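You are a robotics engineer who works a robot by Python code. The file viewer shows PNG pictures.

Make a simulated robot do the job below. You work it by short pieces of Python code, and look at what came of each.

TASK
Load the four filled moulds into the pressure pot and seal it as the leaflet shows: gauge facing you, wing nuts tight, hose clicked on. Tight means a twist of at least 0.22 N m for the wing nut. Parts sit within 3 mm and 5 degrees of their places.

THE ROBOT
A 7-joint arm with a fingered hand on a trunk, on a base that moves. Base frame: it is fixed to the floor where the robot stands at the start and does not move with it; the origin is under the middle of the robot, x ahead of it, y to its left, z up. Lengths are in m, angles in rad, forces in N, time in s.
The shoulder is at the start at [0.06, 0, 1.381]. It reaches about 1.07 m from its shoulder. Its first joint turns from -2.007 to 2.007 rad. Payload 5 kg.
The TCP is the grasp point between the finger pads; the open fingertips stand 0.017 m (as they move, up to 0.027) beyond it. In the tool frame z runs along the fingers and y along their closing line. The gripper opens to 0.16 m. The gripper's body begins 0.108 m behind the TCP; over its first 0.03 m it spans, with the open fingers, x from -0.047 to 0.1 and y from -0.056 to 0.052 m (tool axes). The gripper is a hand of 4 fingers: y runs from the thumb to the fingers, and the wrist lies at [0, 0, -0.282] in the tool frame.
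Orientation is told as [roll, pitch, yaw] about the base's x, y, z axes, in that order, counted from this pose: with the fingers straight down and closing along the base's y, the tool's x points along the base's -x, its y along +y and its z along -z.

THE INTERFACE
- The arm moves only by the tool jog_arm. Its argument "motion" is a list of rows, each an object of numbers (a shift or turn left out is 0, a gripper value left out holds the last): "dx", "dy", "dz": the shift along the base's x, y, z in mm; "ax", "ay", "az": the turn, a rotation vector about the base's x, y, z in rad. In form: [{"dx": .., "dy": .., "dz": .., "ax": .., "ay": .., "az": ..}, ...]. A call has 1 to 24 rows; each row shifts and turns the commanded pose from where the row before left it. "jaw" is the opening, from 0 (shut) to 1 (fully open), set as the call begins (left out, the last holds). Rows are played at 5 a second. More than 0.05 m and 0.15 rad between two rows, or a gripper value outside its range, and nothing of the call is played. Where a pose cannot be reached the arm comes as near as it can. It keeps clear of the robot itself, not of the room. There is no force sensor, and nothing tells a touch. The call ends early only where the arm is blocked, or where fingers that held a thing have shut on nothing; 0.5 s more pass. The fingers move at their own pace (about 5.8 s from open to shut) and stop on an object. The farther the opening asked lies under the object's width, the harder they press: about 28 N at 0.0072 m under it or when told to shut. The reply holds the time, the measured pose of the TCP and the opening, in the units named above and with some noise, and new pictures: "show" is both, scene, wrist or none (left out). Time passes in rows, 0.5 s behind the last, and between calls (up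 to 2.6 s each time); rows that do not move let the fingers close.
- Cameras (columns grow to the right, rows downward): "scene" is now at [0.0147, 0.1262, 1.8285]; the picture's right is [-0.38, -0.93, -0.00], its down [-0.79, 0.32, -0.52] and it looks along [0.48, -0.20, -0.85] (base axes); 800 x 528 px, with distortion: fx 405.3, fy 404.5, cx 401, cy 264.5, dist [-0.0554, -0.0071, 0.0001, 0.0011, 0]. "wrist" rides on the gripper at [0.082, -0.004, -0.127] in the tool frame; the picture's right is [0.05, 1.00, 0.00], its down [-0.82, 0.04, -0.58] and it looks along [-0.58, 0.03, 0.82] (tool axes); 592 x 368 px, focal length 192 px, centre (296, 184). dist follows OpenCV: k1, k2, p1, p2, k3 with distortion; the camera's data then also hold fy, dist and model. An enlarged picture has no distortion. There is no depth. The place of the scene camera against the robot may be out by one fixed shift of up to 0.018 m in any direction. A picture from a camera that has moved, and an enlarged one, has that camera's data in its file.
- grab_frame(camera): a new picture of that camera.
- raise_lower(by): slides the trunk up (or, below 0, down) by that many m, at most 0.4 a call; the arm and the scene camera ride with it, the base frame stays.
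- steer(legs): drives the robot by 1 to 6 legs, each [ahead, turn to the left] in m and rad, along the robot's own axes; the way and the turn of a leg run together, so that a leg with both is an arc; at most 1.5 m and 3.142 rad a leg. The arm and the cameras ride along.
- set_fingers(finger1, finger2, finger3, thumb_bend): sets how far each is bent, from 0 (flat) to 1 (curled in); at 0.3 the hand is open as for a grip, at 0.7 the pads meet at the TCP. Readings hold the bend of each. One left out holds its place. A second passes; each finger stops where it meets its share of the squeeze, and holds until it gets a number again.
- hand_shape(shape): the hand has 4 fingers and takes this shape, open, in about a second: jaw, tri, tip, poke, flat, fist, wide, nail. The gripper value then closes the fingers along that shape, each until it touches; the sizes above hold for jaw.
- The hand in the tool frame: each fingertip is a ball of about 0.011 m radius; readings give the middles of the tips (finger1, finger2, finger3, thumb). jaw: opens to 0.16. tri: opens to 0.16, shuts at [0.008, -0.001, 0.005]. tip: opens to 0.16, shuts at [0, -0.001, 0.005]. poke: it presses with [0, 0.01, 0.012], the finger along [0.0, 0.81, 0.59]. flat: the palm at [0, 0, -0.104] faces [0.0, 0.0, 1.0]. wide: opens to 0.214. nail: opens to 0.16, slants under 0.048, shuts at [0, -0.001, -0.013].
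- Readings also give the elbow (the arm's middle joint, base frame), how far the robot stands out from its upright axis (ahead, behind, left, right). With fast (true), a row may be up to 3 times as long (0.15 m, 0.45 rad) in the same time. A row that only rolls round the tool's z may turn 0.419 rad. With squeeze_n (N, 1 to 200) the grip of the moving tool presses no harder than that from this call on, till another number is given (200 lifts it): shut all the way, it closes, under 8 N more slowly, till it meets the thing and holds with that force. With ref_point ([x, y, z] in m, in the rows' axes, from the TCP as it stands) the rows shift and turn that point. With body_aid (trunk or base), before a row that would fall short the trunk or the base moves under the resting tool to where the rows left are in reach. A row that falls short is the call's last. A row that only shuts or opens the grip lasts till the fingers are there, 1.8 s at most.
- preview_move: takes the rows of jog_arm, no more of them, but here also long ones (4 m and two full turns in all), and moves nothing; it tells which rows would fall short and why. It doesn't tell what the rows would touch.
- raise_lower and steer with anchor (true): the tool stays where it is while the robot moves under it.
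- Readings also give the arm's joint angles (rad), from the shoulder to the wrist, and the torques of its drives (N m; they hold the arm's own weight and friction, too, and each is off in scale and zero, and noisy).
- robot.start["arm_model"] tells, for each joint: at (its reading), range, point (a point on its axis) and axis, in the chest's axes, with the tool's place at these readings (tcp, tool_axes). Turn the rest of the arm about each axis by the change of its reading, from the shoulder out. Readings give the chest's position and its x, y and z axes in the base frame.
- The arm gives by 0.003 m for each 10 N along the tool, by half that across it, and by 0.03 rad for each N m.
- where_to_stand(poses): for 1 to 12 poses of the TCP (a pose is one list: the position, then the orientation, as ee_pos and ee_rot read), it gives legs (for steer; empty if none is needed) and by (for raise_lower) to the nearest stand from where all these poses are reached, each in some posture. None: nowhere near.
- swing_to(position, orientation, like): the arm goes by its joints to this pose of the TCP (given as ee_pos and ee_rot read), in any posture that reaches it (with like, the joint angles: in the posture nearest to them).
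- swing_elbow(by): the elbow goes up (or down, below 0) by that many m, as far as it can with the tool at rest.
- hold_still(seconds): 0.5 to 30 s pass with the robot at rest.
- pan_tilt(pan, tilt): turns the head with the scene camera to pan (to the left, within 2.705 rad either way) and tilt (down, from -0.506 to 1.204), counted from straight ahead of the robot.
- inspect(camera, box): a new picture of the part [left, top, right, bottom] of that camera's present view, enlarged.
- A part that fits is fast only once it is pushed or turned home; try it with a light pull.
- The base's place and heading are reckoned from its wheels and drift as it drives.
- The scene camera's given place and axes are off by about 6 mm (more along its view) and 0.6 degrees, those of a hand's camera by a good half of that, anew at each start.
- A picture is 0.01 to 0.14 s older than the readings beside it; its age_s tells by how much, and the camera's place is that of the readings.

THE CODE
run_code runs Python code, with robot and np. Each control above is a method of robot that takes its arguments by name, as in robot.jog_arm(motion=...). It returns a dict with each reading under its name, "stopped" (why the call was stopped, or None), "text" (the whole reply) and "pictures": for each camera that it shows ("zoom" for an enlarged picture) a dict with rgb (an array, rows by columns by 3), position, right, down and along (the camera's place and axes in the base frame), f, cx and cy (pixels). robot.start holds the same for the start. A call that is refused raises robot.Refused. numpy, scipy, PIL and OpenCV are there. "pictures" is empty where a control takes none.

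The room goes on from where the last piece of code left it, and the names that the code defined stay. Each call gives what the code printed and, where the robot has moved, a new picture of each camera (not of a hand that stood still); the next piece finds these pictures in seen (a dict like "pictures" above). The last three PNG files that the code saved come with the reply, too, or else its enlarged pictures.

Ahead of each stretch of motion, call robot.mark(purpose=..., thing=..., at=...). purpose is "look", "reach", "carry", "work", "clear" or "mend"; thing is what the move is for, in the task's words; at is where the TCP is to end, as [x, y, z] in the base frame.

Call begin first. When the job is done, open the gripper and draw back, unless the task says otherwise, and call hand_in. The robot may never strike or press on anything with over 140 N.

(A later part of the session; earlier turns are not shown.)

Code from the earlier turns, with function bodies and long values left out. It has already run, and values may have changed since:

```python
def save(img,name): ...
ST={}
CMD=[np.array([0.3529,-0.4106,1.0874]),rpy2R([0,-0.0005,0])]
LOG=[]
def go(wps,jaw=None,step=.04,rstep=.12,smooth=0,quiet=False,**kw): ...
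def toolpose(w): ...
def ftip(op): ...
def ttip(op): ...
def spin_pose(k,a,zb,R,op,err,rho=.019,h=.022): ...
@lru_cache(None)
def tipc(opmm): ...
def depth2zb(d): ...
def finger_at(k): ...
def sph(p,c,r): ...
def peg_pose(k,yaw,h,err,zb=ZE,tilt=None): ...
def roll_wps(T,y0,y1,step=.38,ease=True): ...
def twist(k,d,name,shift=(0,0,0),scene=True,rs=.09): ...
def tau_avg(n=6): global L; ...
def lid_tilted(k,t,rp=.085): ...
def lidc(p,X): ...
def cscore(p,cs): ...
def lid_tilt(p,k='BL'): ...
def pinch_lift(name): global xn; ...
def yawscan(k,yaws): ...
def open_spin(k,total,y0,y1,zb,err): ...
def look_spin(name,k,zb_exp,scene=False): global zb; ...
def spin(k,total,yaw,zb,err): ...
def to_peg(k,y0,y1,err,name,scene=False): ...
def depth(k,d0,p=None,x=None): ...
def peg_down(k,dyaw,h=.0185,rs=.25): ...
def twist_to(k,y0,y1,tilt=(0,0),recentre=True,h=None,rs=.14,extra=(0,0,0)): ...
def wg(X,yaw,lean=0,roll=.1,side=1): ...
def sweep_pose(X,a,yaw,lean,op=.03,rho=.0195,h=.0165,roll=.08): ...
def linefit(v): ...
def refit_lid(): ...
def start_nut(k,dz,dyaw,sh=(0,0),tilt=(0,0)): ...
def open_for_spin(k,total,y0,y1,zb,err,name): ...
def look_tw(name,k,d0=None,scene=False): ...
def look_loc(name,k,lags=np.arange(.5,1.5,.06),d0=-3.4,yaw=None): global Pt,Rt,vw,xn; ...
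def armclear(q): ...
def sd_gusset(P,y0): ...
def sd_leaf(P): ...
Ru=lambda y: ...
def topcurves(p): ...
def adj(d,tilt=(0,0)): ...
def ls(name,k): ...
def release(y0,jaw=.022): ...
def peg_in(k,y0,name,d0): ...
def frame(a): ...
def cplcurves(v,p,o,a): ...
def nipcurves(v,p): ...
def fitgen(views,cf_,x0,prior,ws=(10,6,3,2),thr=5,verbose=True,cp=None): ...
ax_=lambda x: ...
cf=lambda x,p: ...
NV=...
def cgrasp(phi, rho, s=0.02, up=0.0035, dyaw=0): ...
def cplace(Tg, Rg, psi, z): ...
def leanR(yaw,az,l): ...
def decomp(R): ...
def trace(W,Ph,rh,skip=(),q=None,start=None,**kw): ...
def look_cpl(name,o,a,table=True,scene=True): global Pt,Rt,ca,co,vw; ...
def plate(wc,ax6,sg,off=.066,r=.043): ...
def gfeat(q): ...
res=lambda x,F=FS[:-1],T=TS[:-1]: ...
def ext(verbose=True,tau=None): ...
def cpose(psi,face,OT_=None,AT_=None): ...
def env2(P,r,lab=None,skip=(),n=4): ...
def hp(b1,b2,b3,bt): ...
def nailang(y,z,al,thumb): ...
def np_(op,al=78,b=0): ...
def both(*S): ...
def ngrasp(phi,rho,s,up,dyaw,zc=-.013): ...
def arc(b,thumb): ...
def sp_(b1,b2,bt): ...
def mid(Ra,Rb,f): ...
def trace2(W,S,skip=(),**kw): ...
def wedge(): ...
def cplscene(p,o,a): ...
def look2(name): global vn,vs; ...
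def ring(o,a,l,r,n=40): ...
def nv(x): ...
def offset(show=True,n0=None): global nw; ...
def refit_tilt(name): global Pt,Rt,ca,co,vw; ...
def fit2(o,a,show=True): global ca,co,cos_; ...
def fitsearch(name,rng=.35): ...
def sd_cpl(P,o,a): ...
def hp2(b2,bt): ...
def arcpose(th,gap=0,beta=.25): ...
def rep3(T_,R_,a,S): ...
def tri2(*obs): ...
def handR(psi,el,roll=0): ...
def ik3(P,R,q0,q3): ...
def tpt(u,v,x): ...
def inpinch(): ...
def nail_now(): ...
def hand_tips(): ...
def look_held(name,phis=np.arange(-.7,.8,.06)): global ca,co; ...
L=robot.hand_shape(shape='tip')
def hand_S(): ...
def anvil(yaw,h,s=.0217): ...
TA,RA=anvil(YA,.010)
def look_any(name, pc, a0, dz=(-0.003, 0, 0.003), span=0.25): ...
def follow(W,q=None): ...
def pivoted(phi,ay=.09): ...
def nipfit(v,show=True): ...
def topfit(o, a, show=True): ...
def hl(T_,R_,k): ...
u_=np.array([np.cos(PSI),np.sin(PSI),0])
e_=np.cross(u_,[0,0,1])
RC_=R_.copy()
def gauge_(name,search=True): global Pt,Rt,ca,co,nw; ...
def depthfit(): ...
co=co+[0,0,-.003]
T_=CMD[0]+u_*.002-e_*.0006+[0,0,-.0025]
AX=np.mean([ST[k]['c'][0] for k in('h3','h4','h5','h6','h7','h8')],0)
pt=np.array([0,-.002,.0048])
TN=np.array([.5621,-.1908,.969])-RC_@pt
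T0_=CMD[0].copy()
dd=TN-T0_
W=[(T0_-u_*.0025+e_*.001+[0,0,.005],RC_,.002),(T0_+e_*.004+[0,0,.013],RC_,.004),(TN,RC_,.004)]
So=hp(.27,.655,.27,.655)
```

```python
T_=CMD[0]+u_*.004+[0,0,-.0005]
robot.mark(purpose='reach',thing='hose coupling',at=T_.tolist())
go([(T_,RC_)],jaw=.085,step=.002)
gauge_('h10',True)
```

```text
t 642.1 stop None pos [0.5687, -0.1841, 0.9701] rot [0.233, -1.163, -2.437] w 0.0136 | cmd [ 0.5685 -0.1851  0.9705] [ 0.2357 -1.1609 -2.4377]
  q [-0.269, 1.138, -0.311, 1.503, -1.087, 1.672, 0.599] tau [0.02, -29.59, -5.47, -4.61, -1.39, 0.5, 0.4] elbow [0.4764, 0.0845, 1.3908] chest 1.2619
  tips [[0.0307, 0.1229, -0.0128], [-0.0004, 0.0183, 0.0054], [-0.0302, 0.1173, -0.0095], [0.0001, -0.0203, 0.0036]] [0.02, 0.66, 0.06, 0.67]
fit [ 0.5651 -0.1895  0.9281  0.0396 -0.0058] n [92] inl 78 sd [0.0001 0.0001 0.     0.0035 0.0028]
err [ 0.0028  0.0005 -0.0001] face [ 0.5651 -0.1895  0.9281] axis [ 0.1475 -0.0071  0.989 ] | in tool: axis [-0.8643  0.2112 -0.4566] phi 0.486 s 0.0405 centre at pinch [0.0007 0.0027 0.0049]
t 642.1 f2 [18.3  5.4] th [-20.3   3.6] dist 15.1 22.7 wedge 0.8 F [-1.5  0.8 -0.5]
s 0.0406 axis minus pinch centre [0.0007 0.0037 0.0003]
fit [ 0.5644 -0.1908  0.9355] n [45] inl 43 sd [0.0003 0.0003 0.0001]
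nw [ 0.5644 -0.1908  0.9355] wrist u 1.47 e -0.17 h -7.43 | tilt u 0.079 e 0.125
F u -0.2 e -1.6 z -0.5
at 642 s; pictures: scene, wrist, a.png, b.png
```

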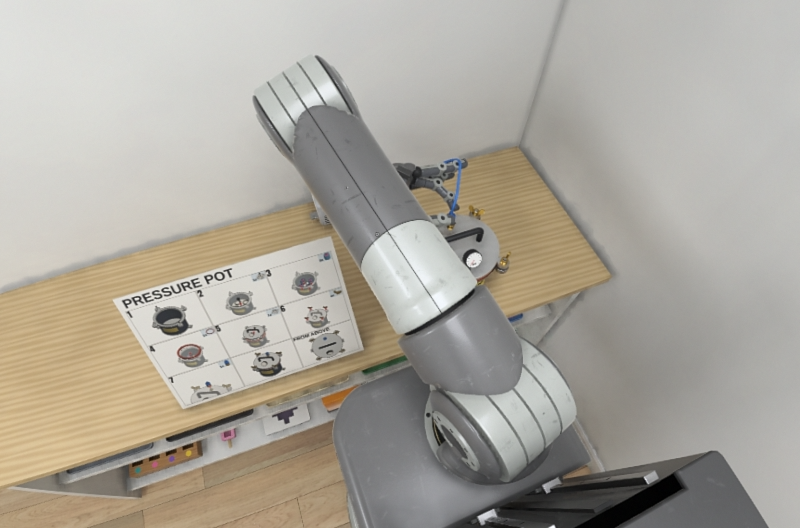

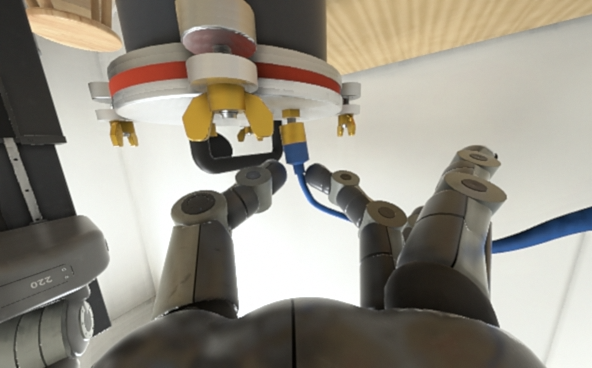

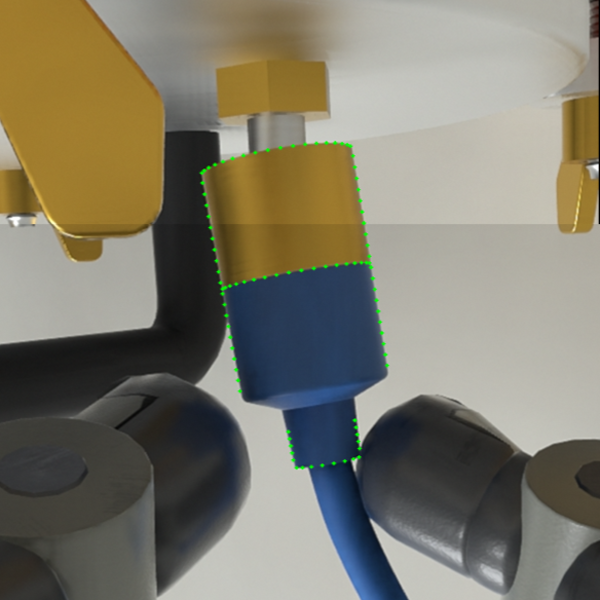

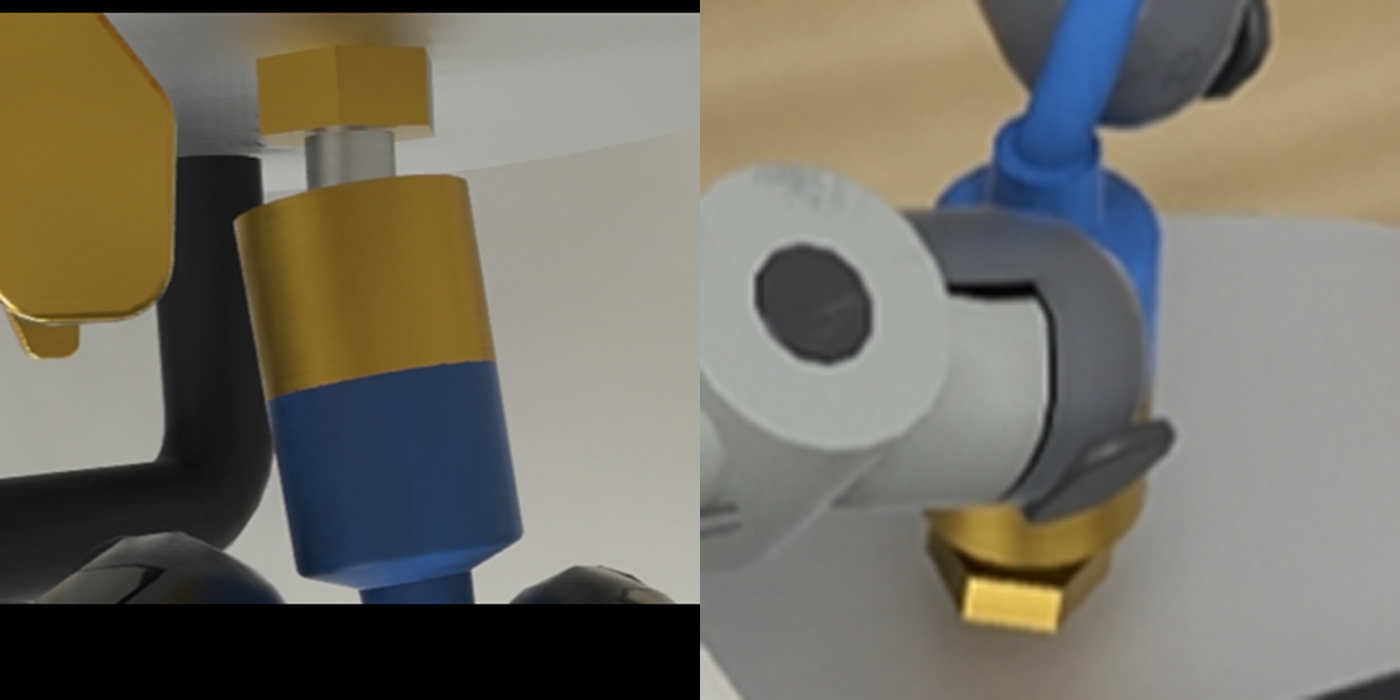

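```python
T0_=CMD[0].copy();T_=T0_-u_*.002+[0,0,-.003]
robot.mark(purpose='reach',thing='hose coupling',at=T_.tolist())
Ta=T0_+[0,0,-.002]
go([(Ta,RC_),(Ta,RC_),(Ta,RC_),(Ta,RC_),(Ta,RC_),(T_,RC_,.0012)],jaw=0,squeeze_n=12,step=.002)
look_cpl('h11',co,np.array([0,0,1.]));gauge_('h11',True)
```

```text
t 643.8 stop None pos [0.5675, -0.1842, 0.9696] rot [0.225, -1.164, -2.433] w 0.0032 | cmd [ 0.5674 -0.1867  0.9675] [ 0.2357 -1.1609 -2.4377]
  q [-0.267, 1.14, -0.311, 1.504, -1.086, 1.669, 0.6] tau [0.63, -27.62, -4.74, -4.06, -1.16, -0.41, 0.48] elbow [0.4791, 0.0839, 1.3866] chest 1.2619
  tips [[0.0302, 0.1024, 0.0013], [0.0004, 0.0143, 0.0072], [-0.0304, 0.0942, 0.0043], [-0.0008, -0.0127, 0.0035]] [0.19, 0.68, 0.26, 0.69]
fit [ 0.5646 -0.189   0.9275  0.0058 -0.0672] n [75] inl 73 sd [0.0001 0.0001 0.     0.0041 0.0031]
err [0.0016 0.0023 0.0011] face [ 0.5646 -0.189   0.9275] axis [0.0671 0.0058 0.9977] | in tool: axis [-0.894   0.1386 -0.426 ] phi 0.445 s 0.0393 centre at pinch [0.0002 0.0011 0.005 ]
fit [ 0.5646 -0.189   0.9275  0.001  -0.0013] n [75] inl 73 sd [0.0001 0.0001 0.     0.0043 0.0031]
err [0.0016 0.0023 0.0011] face [ 0.5646 -0.189   0.9275] axis [0.0683 0.0068 0.9976] | in tool: axis [-0.8933  0.1389 -0.4274] phi 0.446 s 0.0393 centre at pinch [0.0002 0.0011 0.005 ]
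t 643.8 f2 [14.3  7.2] th [-12.7   3.5] dist 13.4 13.9 wedge 2.3 F [-2.1  2.8  4.9]
s 0.0394 axis minus pinch centre [ 0.0003  0.0003 -0.0004]
fit [ 0.5636 -0.1905  0.9352] n [43] inl 41 sd [0.0003 0.0004 0.0001]
nw [ 0.5636 -0.1905  0.9352] wrist u 1.79 e -0.02 h -7.64 | tilt u 0.045 e 0.052
F u 1.1 e -3.3 z 4.9
at 644 s; pictures: scene, wrist, a.png, b.png
```

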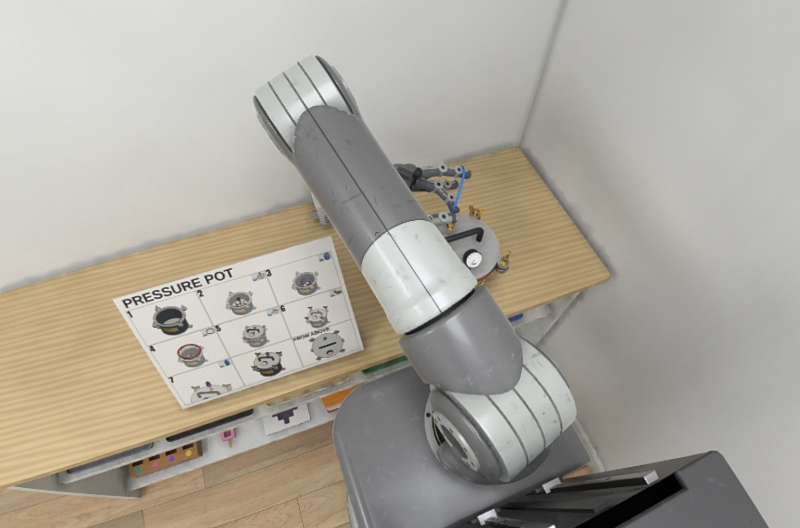

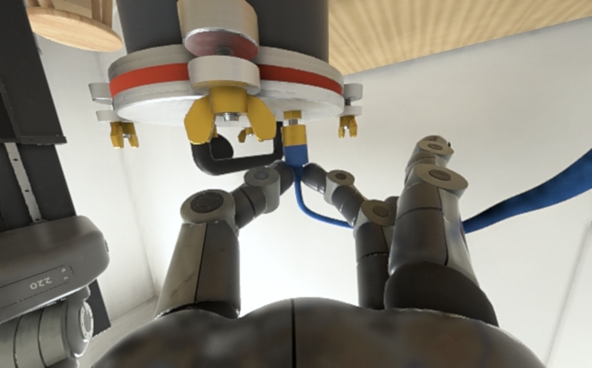

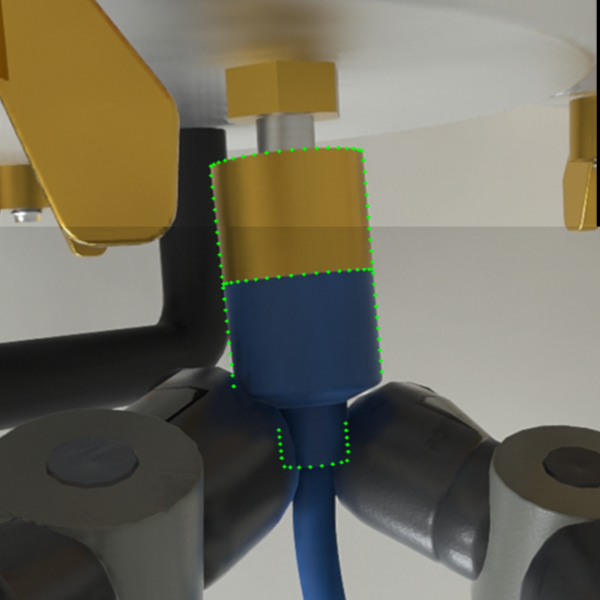

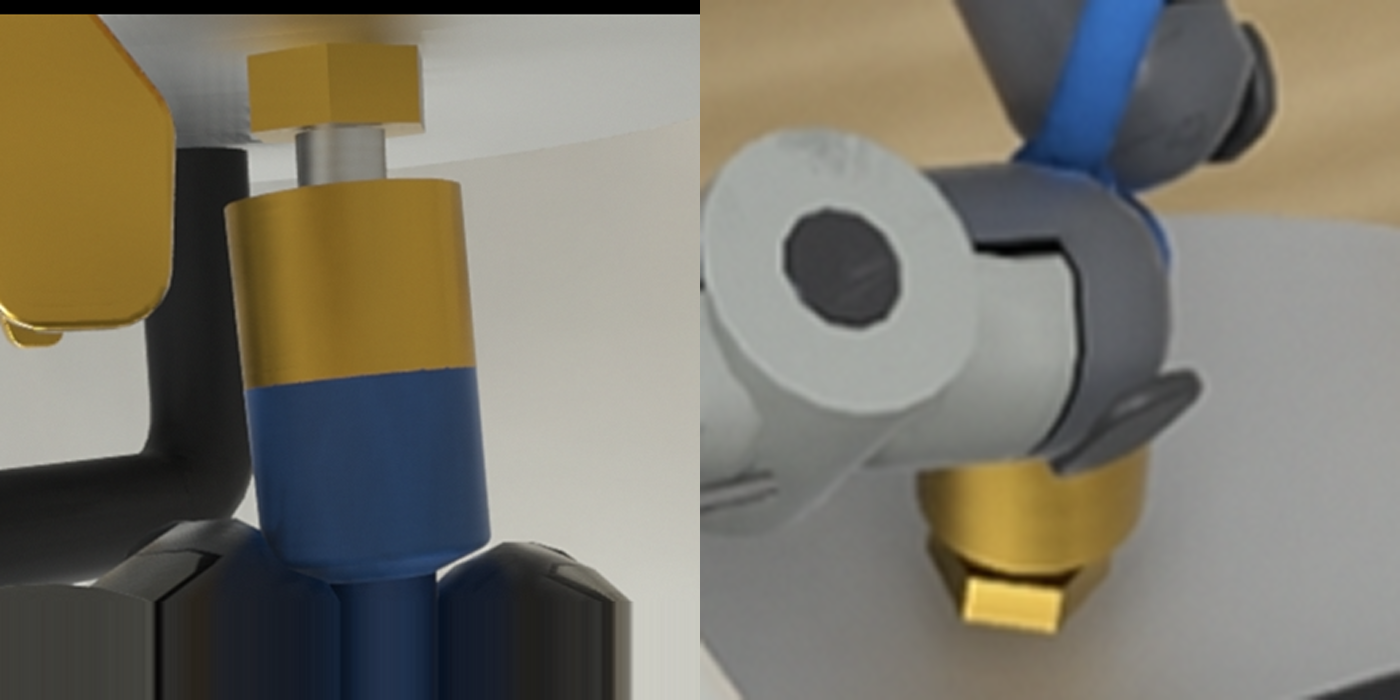

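```python
T0_=CMD[0].copy();Ta=T0_-u_*.001-e_*.0016+[0,0,-.001];T_=Ta+[0,0,-.004]
robot.mark(purpose='work',thing='hose coupling',at=T_.tolist())
go([(Ta,RC_),(T_,RC_)],jaw=0,squeeze_n=16,step=.0014)
gauge_('h12',True)
```

```text
t 645.2 stop None pos [0.5664, -0.1852, 0.967] rot [0.234, -1.163, -2.441] w 0.0032 | cmd [ 0.5655 -0.1866  0.9625] [ 0.2357 -1.1609 -2.4377]
  q [-0.267, 1.145, -0.311, 1.503, -1.086, 1.667, 0.606] tau [0.9, -24.39, -1.68, -4.97, 0.44, -1.51, 0.4] elbow [0.4796, 0.0894, 1.386] chest 1.261
  tips [[0.0296, 0.1016, 0.0033], [0.0004, 0.0143, 0.0072], [-0.0304, 0.0942, 0.0043], [-0.0008, -0.0127, 0.0035]] [0.19, 0.68, 0.27, 0.69]
fit [ 0.564  -0.1903  0.9257 -0.0369 -0.0215] n [75] inl 74 sd [0.0001 0.0002 0.     0.0045 0.0034]
err [0.0017 0.0008 0.0037] face [ 0.564  -0.1903  0.9257] axis [0.0389 0.0067 0.9992] | in tool: axis [-0.9037  0.1187 -0.4114] phi 0.427 s 0.0386 centre at pinch [0.0002 0.001  0.0048]
t 645.2 f2 [14.3  7.2] th [-12.7   3.5] dist 13.5 13.8 wedge 3.0 F [-2.8  1.7 15. ]
s 0.0387 axis minus pinch centre [ 0.0003  0.0002 -0.0006]
fit [ 0.563  -0.1918  0.9347] n [43] inl 41 sd [0.0003 0.0004 0.0001]
nw [ 0.563  -0.1918  0.9347] wrist u 1.80 e -0.01 h -9.02 | tilt u 0.028 e 0.028
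F u -0.2 e -3.3 z 15.0
at 645 s; pictures: scene, wrist, a.png, b.png
```

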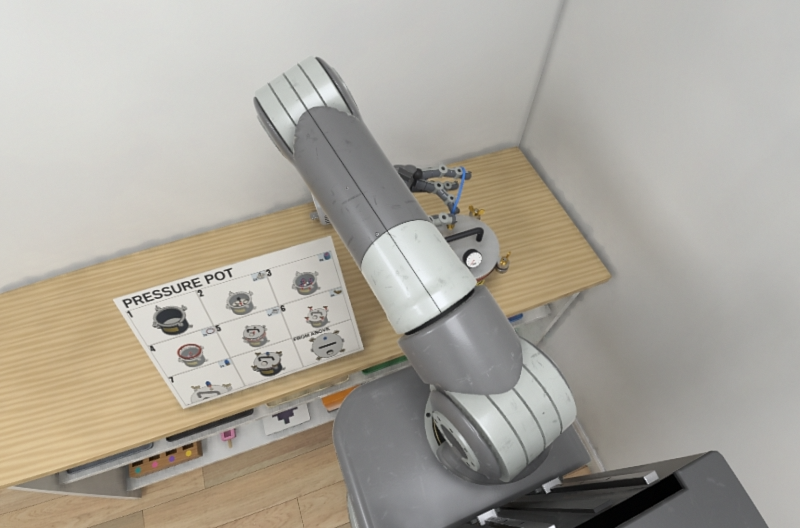

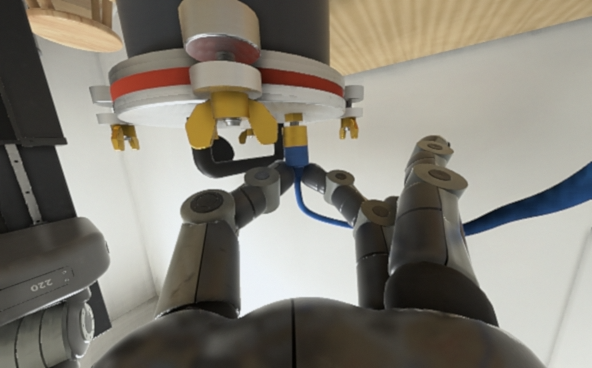

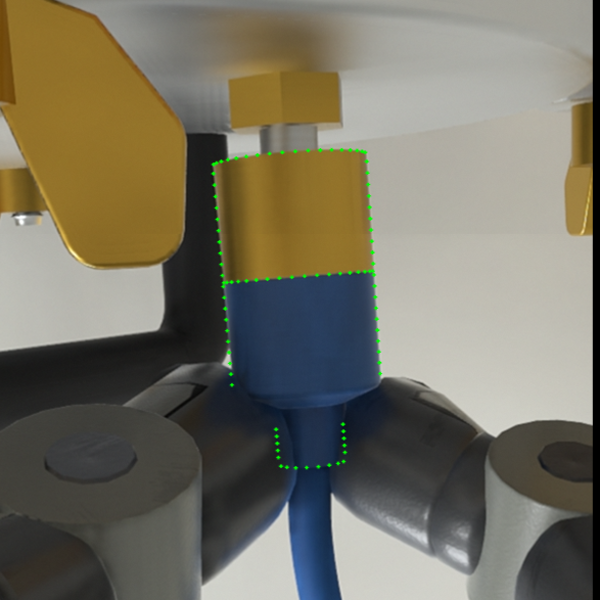

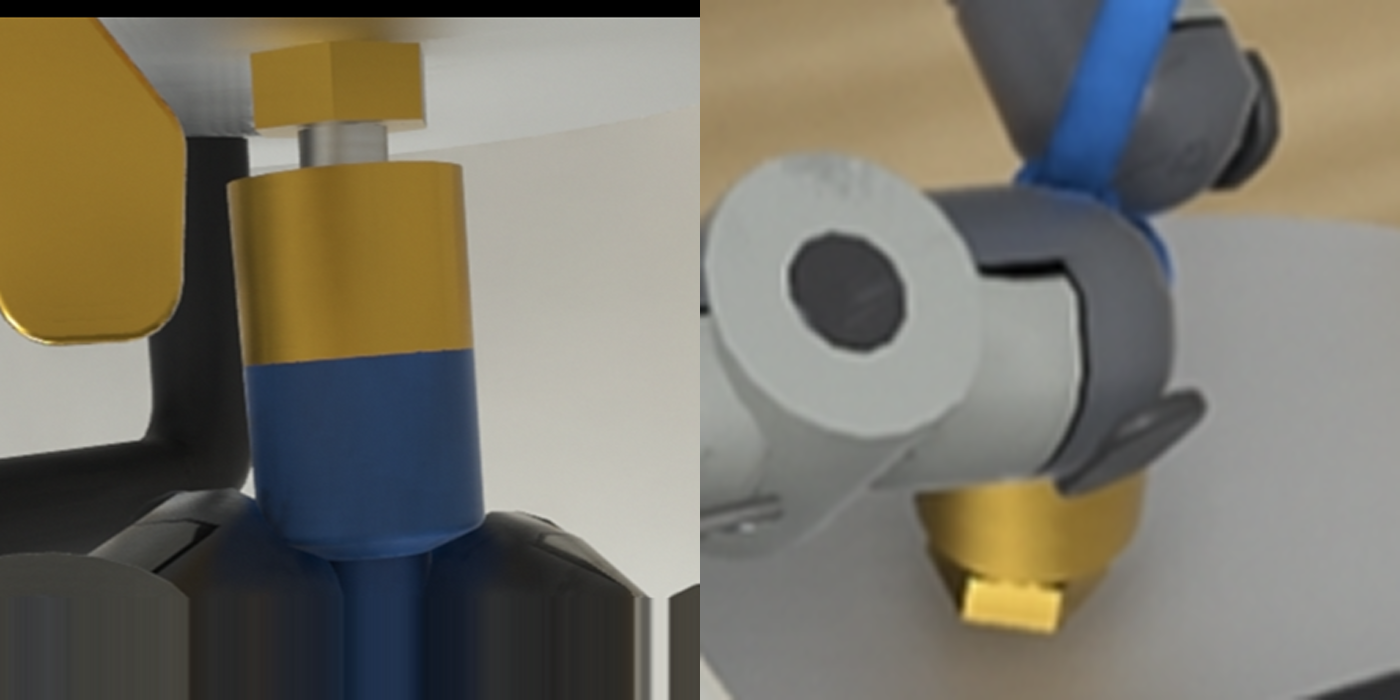

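```python
T_=CMD[0]-u_*.0005-e_*.0008+[0,0,-.003]
robot.mark(purpose='work',thing='hose coupling',at=T_.tolist())
go([(T_,RC_)],step=.0012)
gauge_('h13',True)
```

```text
t 645.9 stop None pos [0.5642, -0.1845, 0.9631] rot [0.235, -1.162, -2.438] w 0.0032 | cmd [ 0.5645 -0.1866  0.9595] [ 0.2357 -1.1609 -2.4377]
  q [-0.267, 1.15, -0.309, 1.504, -1.082, 1.662, 0.611] tau [-0.07, -24.62, -1.7, -5.3, 0.29, -1.16, 0.46] elbow [0.483, 0.0873, 1.3834] chest 1.2608
  tips [[0.0296, 0.1016, 0.0033], [0.0004, 0.0143, 0.0072], [-0.0304, 0.0942, 0.0043], [-0.0008, -0.0127, 0.0035]] [0.19, 0.68, 0.27, 0.69]
fit [ 0.5641 -0.19    0.9228  0.067  -0.0979] n [73] inl 73 sd [0.0001 0.0001 0.     0.0043 0.0033]
err [0.0018 0.0011 0.0039] face [ 0.5641 -0.19    0.9228] axis [0.0188 0.0093 0.9998] | in tool: axis [-0.9096  0.1011 -0.403 ] phi 0.417 s 0.0386 centre at pinch [0.0003 0.001  0.0047]
t 645.9 f2 [14.3  7.2] th [-12.7   3.5] dist 13.5 13.8 wedge 3.5 F [-3.   0.4 13. ]
s 0.0388 axis minus pinch centre [ 0.0003  0.0003 -0.0007]
fit [ 0.5635 -0.1909  0.9353] n [39] inl 31 sd [0.0003 0.0004 0.    ]
nw [ 0.5635 -0.1909  0.9353] wrist u 1.16 e -0.05 h -12.53 | tilt u 0.018 e 0.010
F u -1.4 e -2.7 z 13.0
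at 646 s; pictures: scene, wrist, a.png, b.png
```

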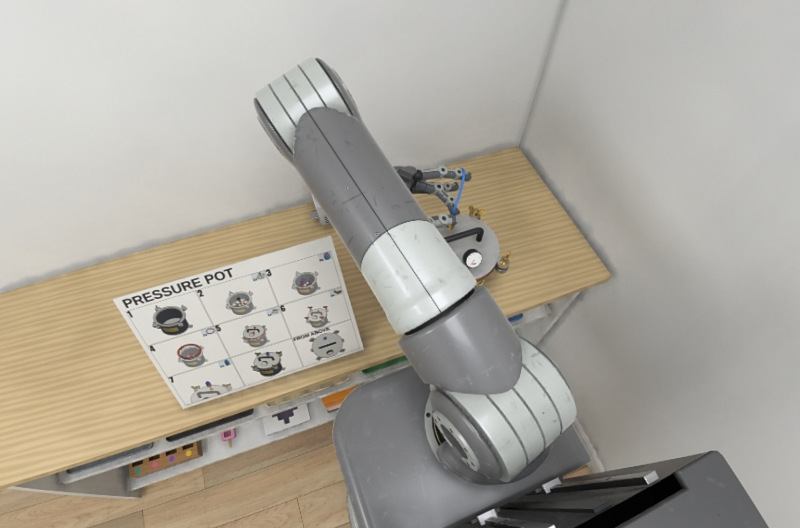

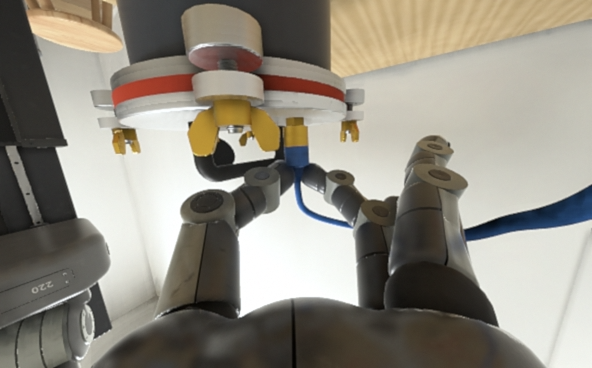

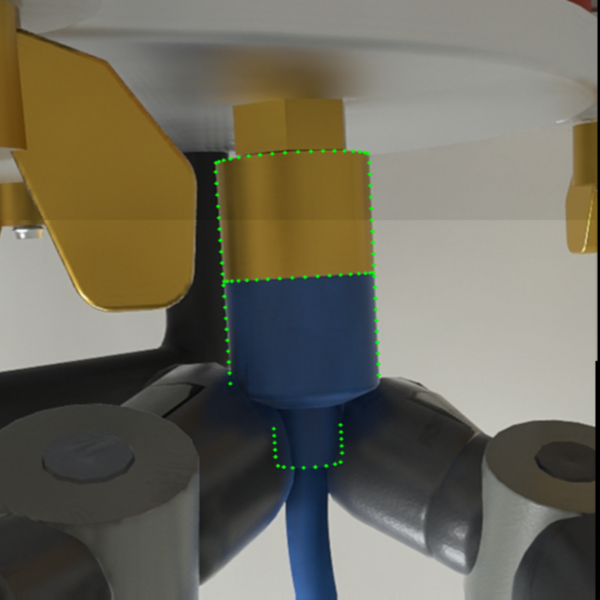

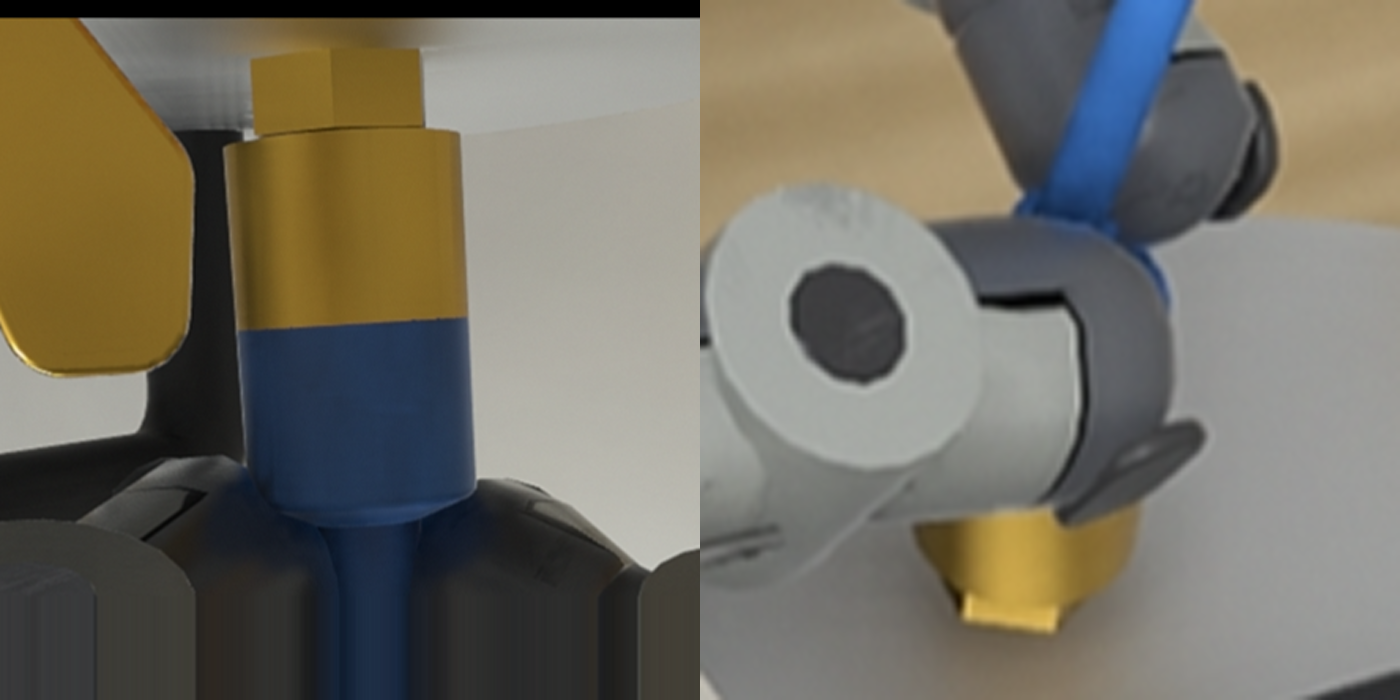

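```python
T_=CMD[0]+[0,0,-.0025]
robot.mark(purpose='work',thing='hose coupling',at=T_.tolist())
go([(T_,RC_)],step=.0013)
gauge_('h14',False)
```

```text
t 646.6 stop None pos [0.5643, -0.1852, 0.9617] rot [0.241, -1.165, -2.447] w 0.0034 | cmd [ 0.5645 -0.1866  0.957 ] [ 0.2357 -1.1609 -2.4377]
  q [-0.267, 1.155, -0.309, 1.501, -1.082, 1.662, 0.614] tau [0.2, -21.71, 1.42, -4.39, 1.29, -2.52, 0.48] elbow [0.4809, 0.085, 1.3833] chest 1.2611
  tips [[0.0296, 0.1016, 0.0033], [0.0004, 0.0143, 0.0072], [-0.0304, 0.0942, 0.0043], [-0.0008, -0.0127, 0.0035]] [0.19, 0.69, 0.27, 0.69]
fit [ 0.5638 -0.1892  0.9215 -0.0405  0.0394] n [42] inl 40 sd [0.0002 0.0003 0.0001 0.0199 0.0142]
err [0.0008 0.0014 0.0056] face [ 0.5638 -0.1892  0.9215] axis [-0.0197 -0.0265  0.9995] | in tool: axis [-0.9315  0.0944 -0.3514] phi 0.361 s 0.0392 centre at pinch [-0.0002  0.0011  0.0058]
t 646.6 f2 [14.3  7.2] th [-12.7   3.5] dist 13.3 14.0 wedge -1.6 F [-3.7  1.2 22.8]
s 0.0393 axis minus pinch centre [-0.0001  0.0003  0.0004]
fit [ 0.5628 -0.1906  0.9352] n [28] inl 25 sd [0.0003 0.0004 0.0001]
nw [ 0.5628 -0.1906  0.9352] wrist u 1.68 e 0.01 h -13.68 | tilt u -0.033 e -0.001
F u -1.2 e -3.7 z 22.8
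at 647 s; pictures: scene, wrist, a.png, b.png
```

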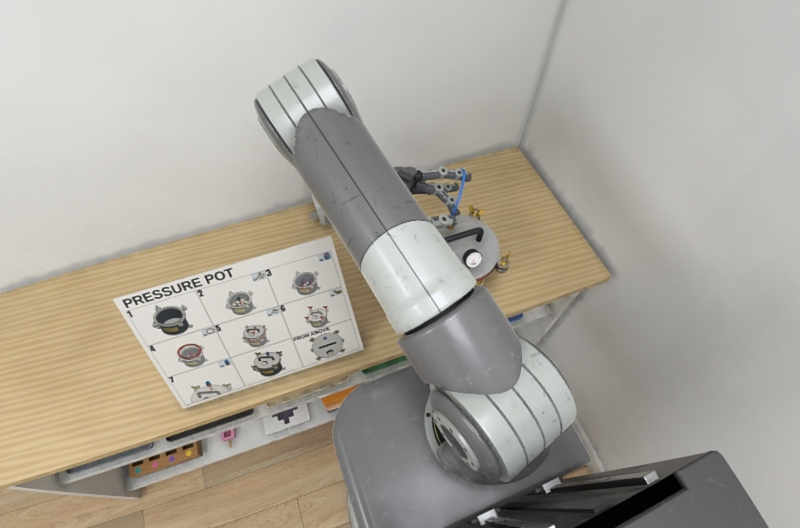

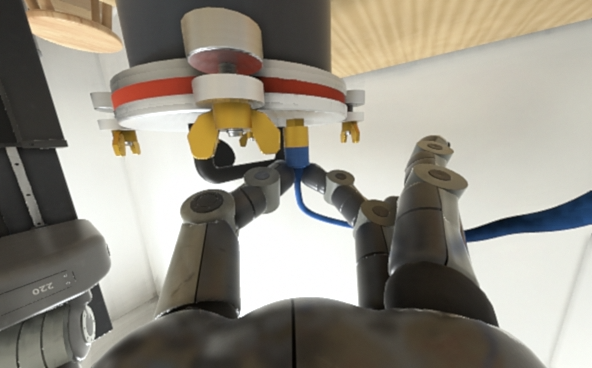

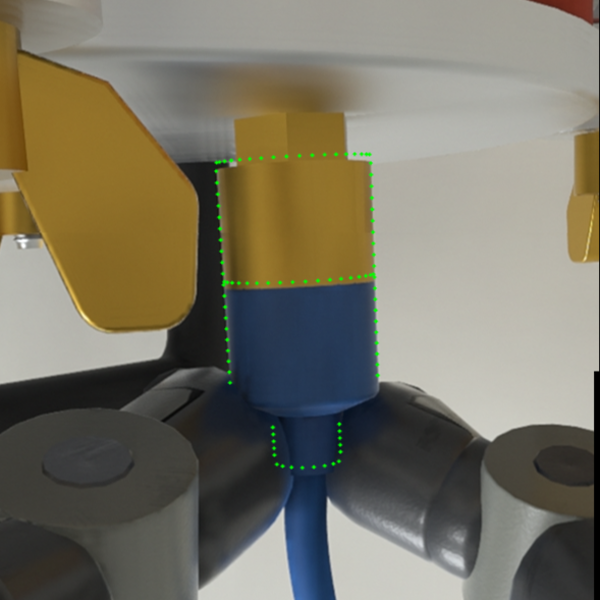

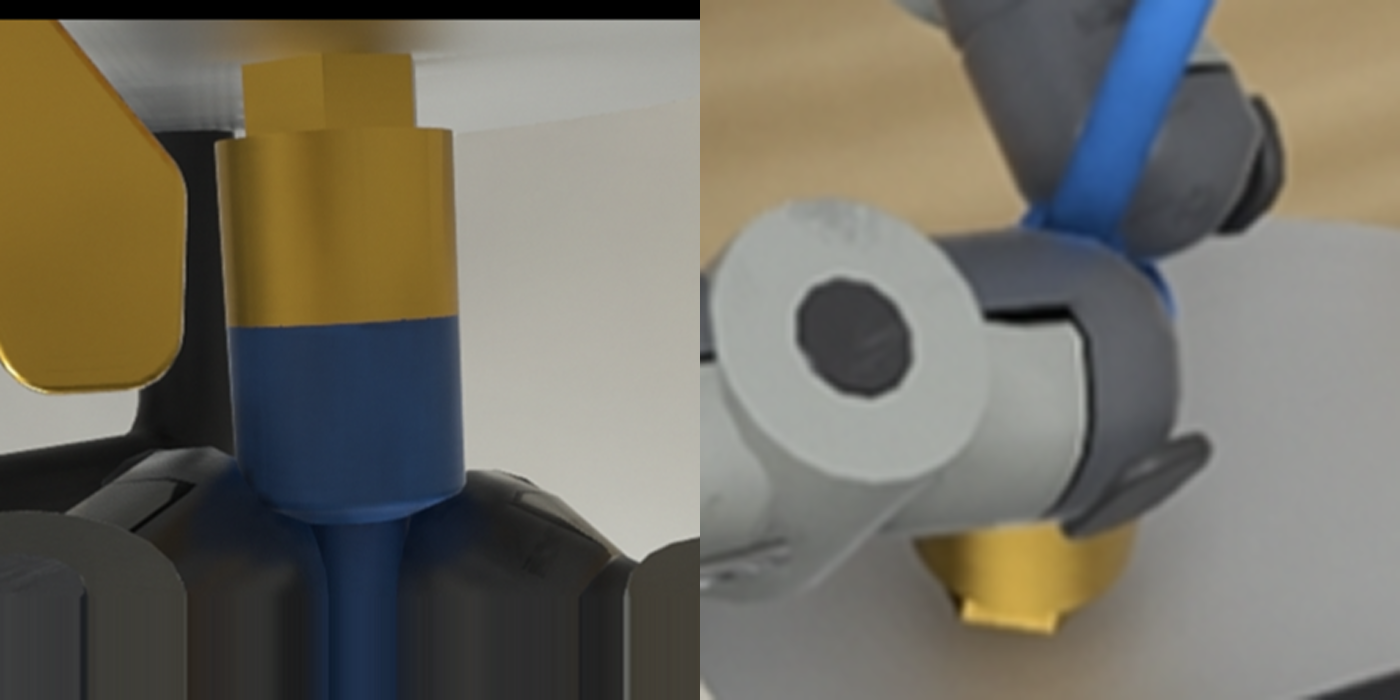

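```python
T_=CMD[0]+[0,0,.009]
robot.mark(purpose='work',thing='hose coupling',at=T_.tolist())
go([(T_-[0,0,.003],RC_,.003),(T_,RC_)],step=.0015)
gauge_('h15',True)
```

```text
t 647.9 stop None pos [0.5648, -0.1861, 0.964] rot [0.231, -1.162, -2.435] w 0.002 | cmd [ 0.5645 -0.1866  0.966 ] [ 0.2357 -1.1609 -2.4377]
  q [-0.269, 1.143, -0.311, 1.513, -1.082, 1.655, 0.614] tau [0.04, -31.75, -9.59, -5.16, -3.04, 1.7, 0.31] elbow [0.4796, 0.0867, 1.3875] chest 1.2601
  tips [[0.0296, 0.1016, 0.0033], [-0.0004, 0.013, 0.0074], [-0.0302, 0.0943, 0.0047], [-0.0008, -0.0127, 0.0035]] [0.19, 0.69, 0.28, 0.7]
fit [ 0.5634 -0.19    0.9222  0.1135 -0.0947] n [70] inl 67 sd [0.0001 0.0002 0.     0.0047 0.0035]
err [ 0.0012  0.0001 -0.0015] face [ 0.5634 -0.19    0.9222] axis [ 0.0061 -0.0155  0.9999] | in tool: axis [-0.9202  0.1064 -0.3768] phi 0.389 s 0.0404 centre at pinch [0.0001 0.0007 0.0051]
t 647.9 f2 [13.   7.4] th [-12.7   3.5] dist 12.5 13.5 wedge 3.0 F [ -1.1   2.2 -10.7]
s 0.0408 axis minus pinch centre [ 0.0003  0.0006 -0.0005]
fit [ 0.5627 -0.1912  0.935 ] n [31] inl 28 sd [0.0003 0.0004 0.0001]
nw [ 0.5627 -0.1912  0.935 ] wrist u 1.38 e -0.09 h -12.74 | tilt u -0.009 e 0.014
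F u 1.2 e -2.2 z -10.7
at 648 s; pictures: scene, wrist, a.png, b.png
```

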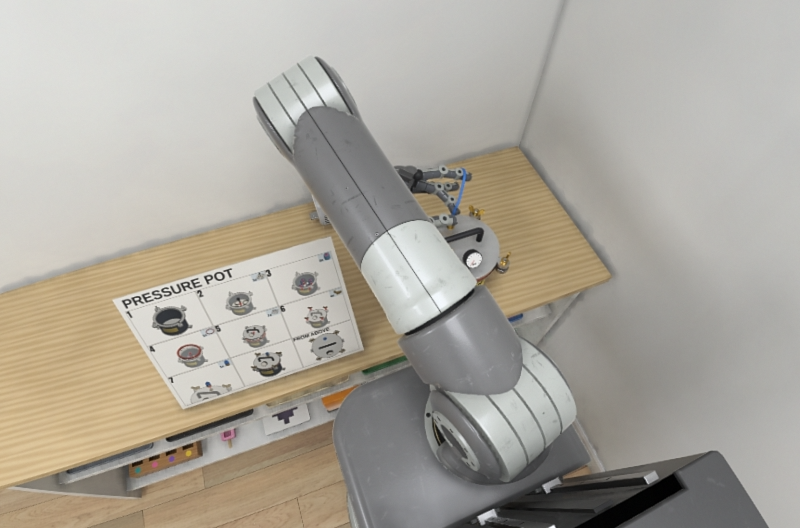

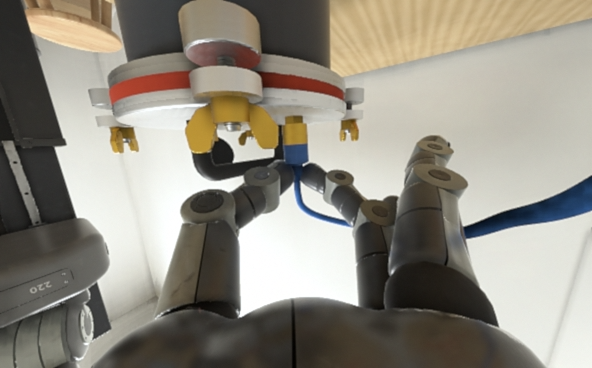

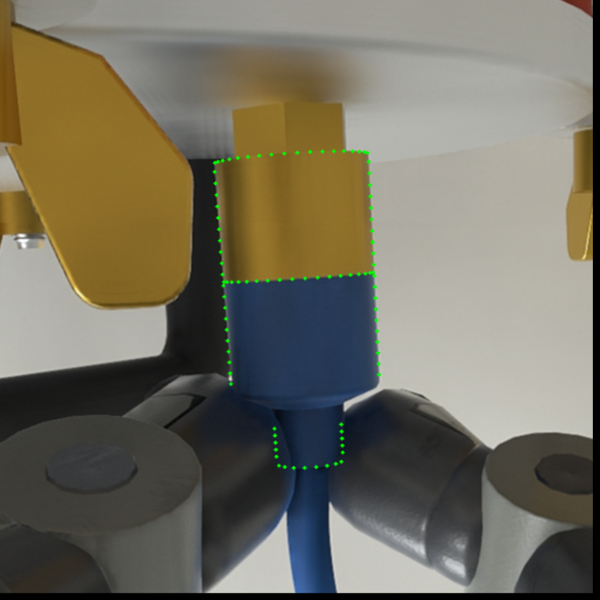

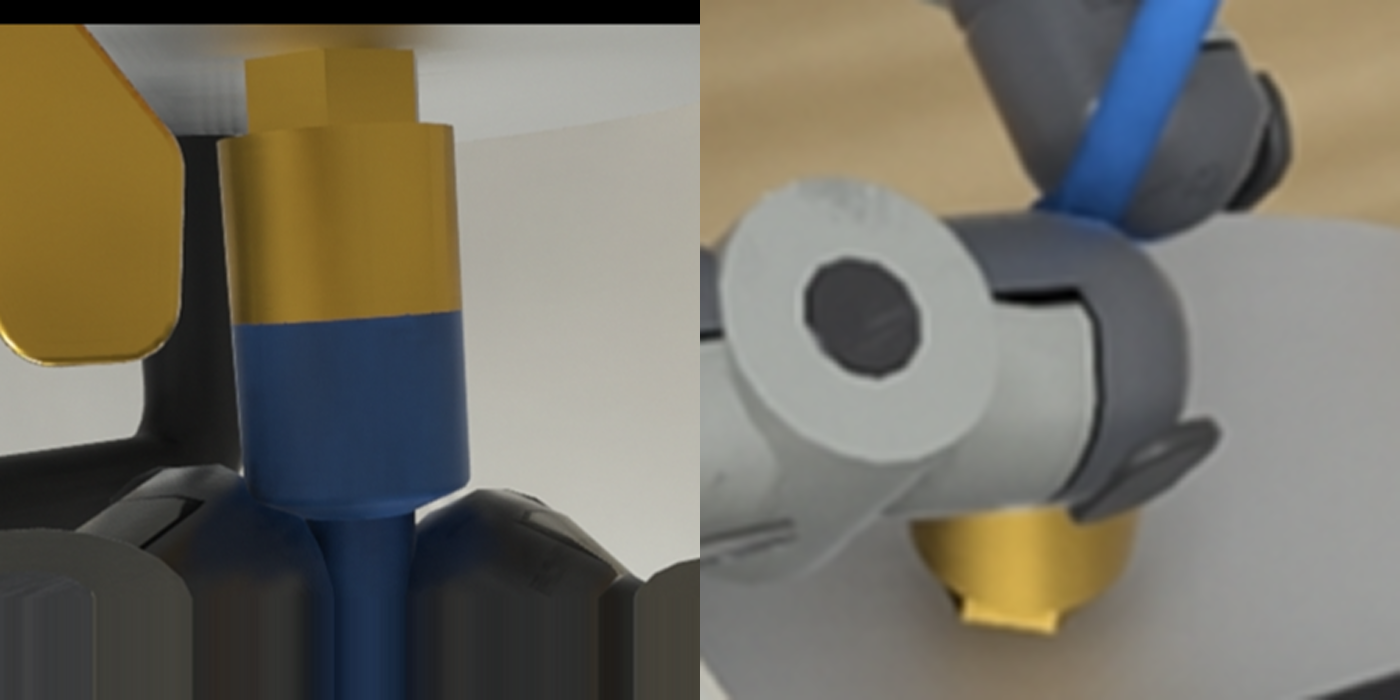

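```python
T0_=CMD[0]+[0,0,-.002];bk=-RC_[:,2]
W=[(T0_,RC_),(T0_,RC_),(T0_,RC_),(T0_+bk*.002,RC_),(T0_+bk*.025,RC_,.008),(T0_+bk*.05+[0,0,.035],mid(RC_,RA,.4),.012)]
So=hp(0,.6,0,.6);trace2(W,So,step=.01,rstep=.1)
robot.mark(purpose='clear',thing='hose coupling',at=W[-1][0].tolist())
go(W,jaw=.25,step=.01,rstep=.1)
ext()
a=robot.inspect(camera='scene',box=[340,110,540,290])['pictures']['zoom'];save(a['rgb'],'a.png')
```

```text
0 [ 0.565 -0.187  0.966] [(8, 'handle', 'd4.2.5'), (29, 'nipple', 'd4.2.5')] 77 [-0.27  1.14 -0.31  1.51 -1.08  1.66  0.61] 
1 [ 0.565 -0.187  0.964] [(7, 'handle', 'd4.2.5'), (27, 'nipple', 'd4.2.5')] 76 [-0.27  1.15 -0.31  1.51 -1.08  1.65  0.61] 
2 [ 0.565 -0.187  0.964] [(7, 'handle', 'd4.2.5'), (27, 'nipple', 'd4.2.5')] 76 [-0.27  1.15 -0.31  1.51 -1.08  1.65  0.61] 
3 [ 0.565 -0.187  0.964] [(7, 'handle', 'd4.2.5'), (27, 'nipple', 'd4.2.5')] 76 [-0.27  1.15 -0.31  1.51 -1.08  1.65  0.61] 
4 [ 0.566 -0.185  0.965] [(9, 'handle', 'd4.2.5'), (28, 'nipple', 'd4.2.5')] 76 [-0.27  1.15 -0.31  1.5  -1.08  1.66  0.61] 
5 [ 0.57  -0.179  0.968] [(13, 'handle', 'd4.2.5'), (31, 'nipple', 'd4.2.5')] 78 [-0.28  1.15 -0.31  1.49 -1.08  1.68  0.6 ] 
6 [ 0.574 -0.174  0.971] [(17, 'handle', 'd4.2.5'), (35, 'nipple', 'd4.2.5')] 81 [-0.28  1.15 -0.31  1.48 -1.08  1.7   0.58] 
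7 [ 0.578 -0.168  0.974] [(22, 'handle', 'd4.2.5'), (35, 'nutBL', 'd4.1.3')] 83 [-0.29  1.15 -0.31  1.46 -1.09  1.72  0.57] 
8 [ 0.579 -0.166  0.979] [(25, 'handle', 'd4.2.5'), (43, 'nutBL', 'd4.1.4')] 87 [-0.29  1.09 -0.29  1.52 -1.09  1.65  0.55] 
9 [ 0.581 -0.164  0.984] [(28, 'handle', 'd4.2.5'), (49, 'nipple', 'd4.2.5')] 92 [-0.28  1.03 -0.26  1.58 -1.09  1.58  0.52] 
10 [ 0.582 -0.161  0.989] [(32, 'handle', 'd4.2.5'), (55, 'nipple', 'd4.2.5')] 96 [-0.26  0.98 -0.24  1.63 -1.09  1.52  0.48] 
11 [ 0.584 -0.159  0.994] [(37, 'handle', 'd4.2.5'), (58, 'nutBL', 'd2.2.5')] 100 [-0.25  0.92 -0.22  1.68 -1.08  1.46  0.44] 
12 [ 0.585 -0.157  0.999] [(42, 'handle', 'd4.2.5'), (58, 'nutBL', 'd2.2.5')] 106 [-0.23  0.87 -0.19  1.72 -1.08  1.4   0.4 ] 
13 [ 0.587 -0.155  1.004] [(47, 'handle', 'd4.2.5'), (59, 'nutBL', 'd2.2.5')] 115 [-0.2   0.82 -0.17  1.76 -1.07  1.35  0.34] 
14 [ 0.588 -0.153  1.008] [(52, 'handle', 'd4.2.5'), (61, 'nutBL', 'd2.2.5')] 126 [-0.17  0.77 -0.14  1.79 -1.06  1.29  0.28] 
15 [ 0.59  -0.151  1.013] [(57, 'handle', 'd4.2.5'), (63, 'nutBL', 'd2.2.5')] 138 [-0.14  0.73 -0.11  1.82 -1.04  1.25  0.21] 
16 [ 0.59  -0.15   1.016] [(60, 'handle', 'd4.2.5'), (64, 'nutBL', 'd2.2.5')] 145 [-0.12  0.7  -0.1   1.84 -1.03  1.22  0.17] 
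17 [ 0.591 -0.149  1.018] [(62, 'handle', 'd4.2.5'), (65, 'nutBL', 'd2.2.5')] 149 [-0.11  0.69 -0.09  1.84 -1.02  1.21  0.14] 
18 [ 0.591 -0.149  1.018] [(63, 'handle', 'd4.2.5'), (66, 'nutBL', 'd2.2.5')] 151 [-0.1   0.68 -0.08  1.85 -1.02  1.2   0.13] 
t 652.0 stop None pos [0.5882, -0.148, 1.0181] rot [-0.332, -0.621, -1.409] w 0.0406 | cmd [ 0.591  -0.1488  1.0184] [-0.3176 -0.6159 -1.409 ]
  q [-0.115, 0.688, -0.099, 1.847, -1.007, 1.211, 0.119] tau [-1.32, -27.75, 0.69, -9.94, -2.03, -0.68, 0.41] elbow [0.3955, 0.0262, 1.5335] chest 1.2605
  tips [[0.0295, 0.1243, -0.015], [-0.0001, 0.0308, 0.0062], [-0.0305, 0.1305, -0.02], [-0.0002, -0.0311, 0.0038]] [0.01, 0.6, 0.0, 0.6]
force on tool [-6.8  0.4 -3.5] dtau [-1.1  -2.92  0.55 -3.96 -1.46 -1.24  0.14] resid [-0.26  0.3   0.54  0.28 -0.15  0.04  0.14]
at 652 s; pictures: scene, wrist, a.png
```

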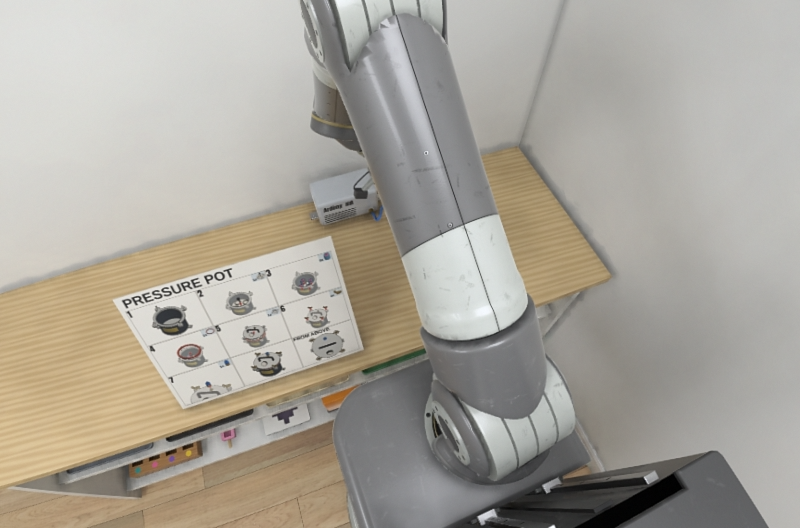

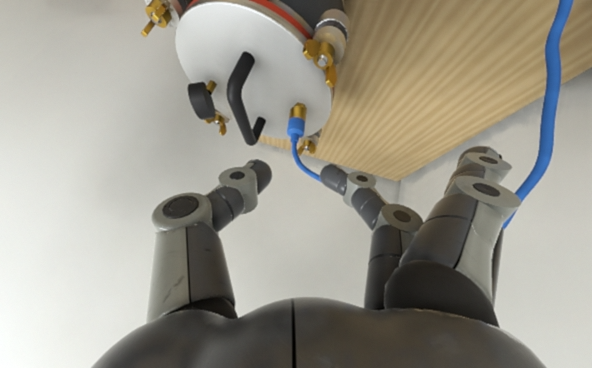

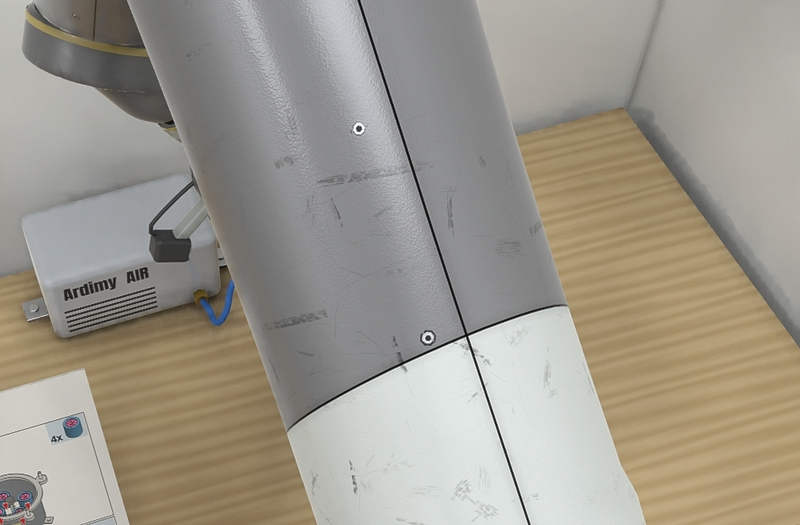

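```python
Pt,Rt=toolpose(seen['wrist'])
print([ (Pt+Rt@np.array(f)).round(3) for f in L['fingertips']], Rt.T@ext(False))
b=robot.inspect(camera='wrist',box=[250,85,410,205])['pictures']['zoom'];save(b['rgb'],'a.png')
c=robot.inspect(camera='wrist',box=[380,110,592,280])['pictures']['zoom'];save(c['rgb'],'b.png')
print(Rt.T@(np.array([NV[0],NV[1],.961])-Pt))
for lg in LOG[-60:]:
    l=lg['L']
    if abs(l['joint angles'][1]-.7)<.25:
        L0=L;L=l;print(l['clock'],np.round(l['joint angles'],2),ext(False).round(1));L=L0
```

```text
[array([ 0.709, -0.119,  0.98 ]), array([ 0.618, -0.153,  1.006]), array([ 0.724, -0.165,  1.017]), array([ 0.559, -0.149,  1.024])] [ 3.284  -5.6726  4.0763]
[ 0.0039 -0.0072  0.0746]
514.9 [ 0.11  0.92  0.23  1.66 -0.93  0.88 -2.79] [-0.2  0.7 -0.3]
518.9 [-0.17  0.79 -0.13  1.57 -0.76  1.22 -1.4 ] [-0.2 -0.  -0.2]
579.3 [-0.26  0.95 -0.54  1.58 -0.39  0.9   1.12] [-0.5  0.9 -0.8]
611.3 [ 0.72  0.82  0.4   1.64 -0.62  1.19 -1.54] [ 0.3  0.4 -0.3]
612.7 [ 0.73  0.78  0.4   1.77 -0.6   1.09 -1.48] [-0.4 -0.3  0.7]
613.5 [ 0.73  0.78  0.4   1.77 -0.6   1.08 -1.48] [-0.9  0.4 12.1]
614.7 [ 0.73  0.8   0.4   1.77 -0.6   1.06 -1.47] [-0.3 -1.   1.5]
617.0 [ 0.73  0.78  0.4   1.77 -0.59  1.09 -1.49] [-0.1  0.1  0.2]
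652.0 [-0.12  0.69 -0.1   1.85 -1.01  1.21  0.12] [-6.8  0.4 -3.5]
at 652 s; pictures: a.png, b.png
```

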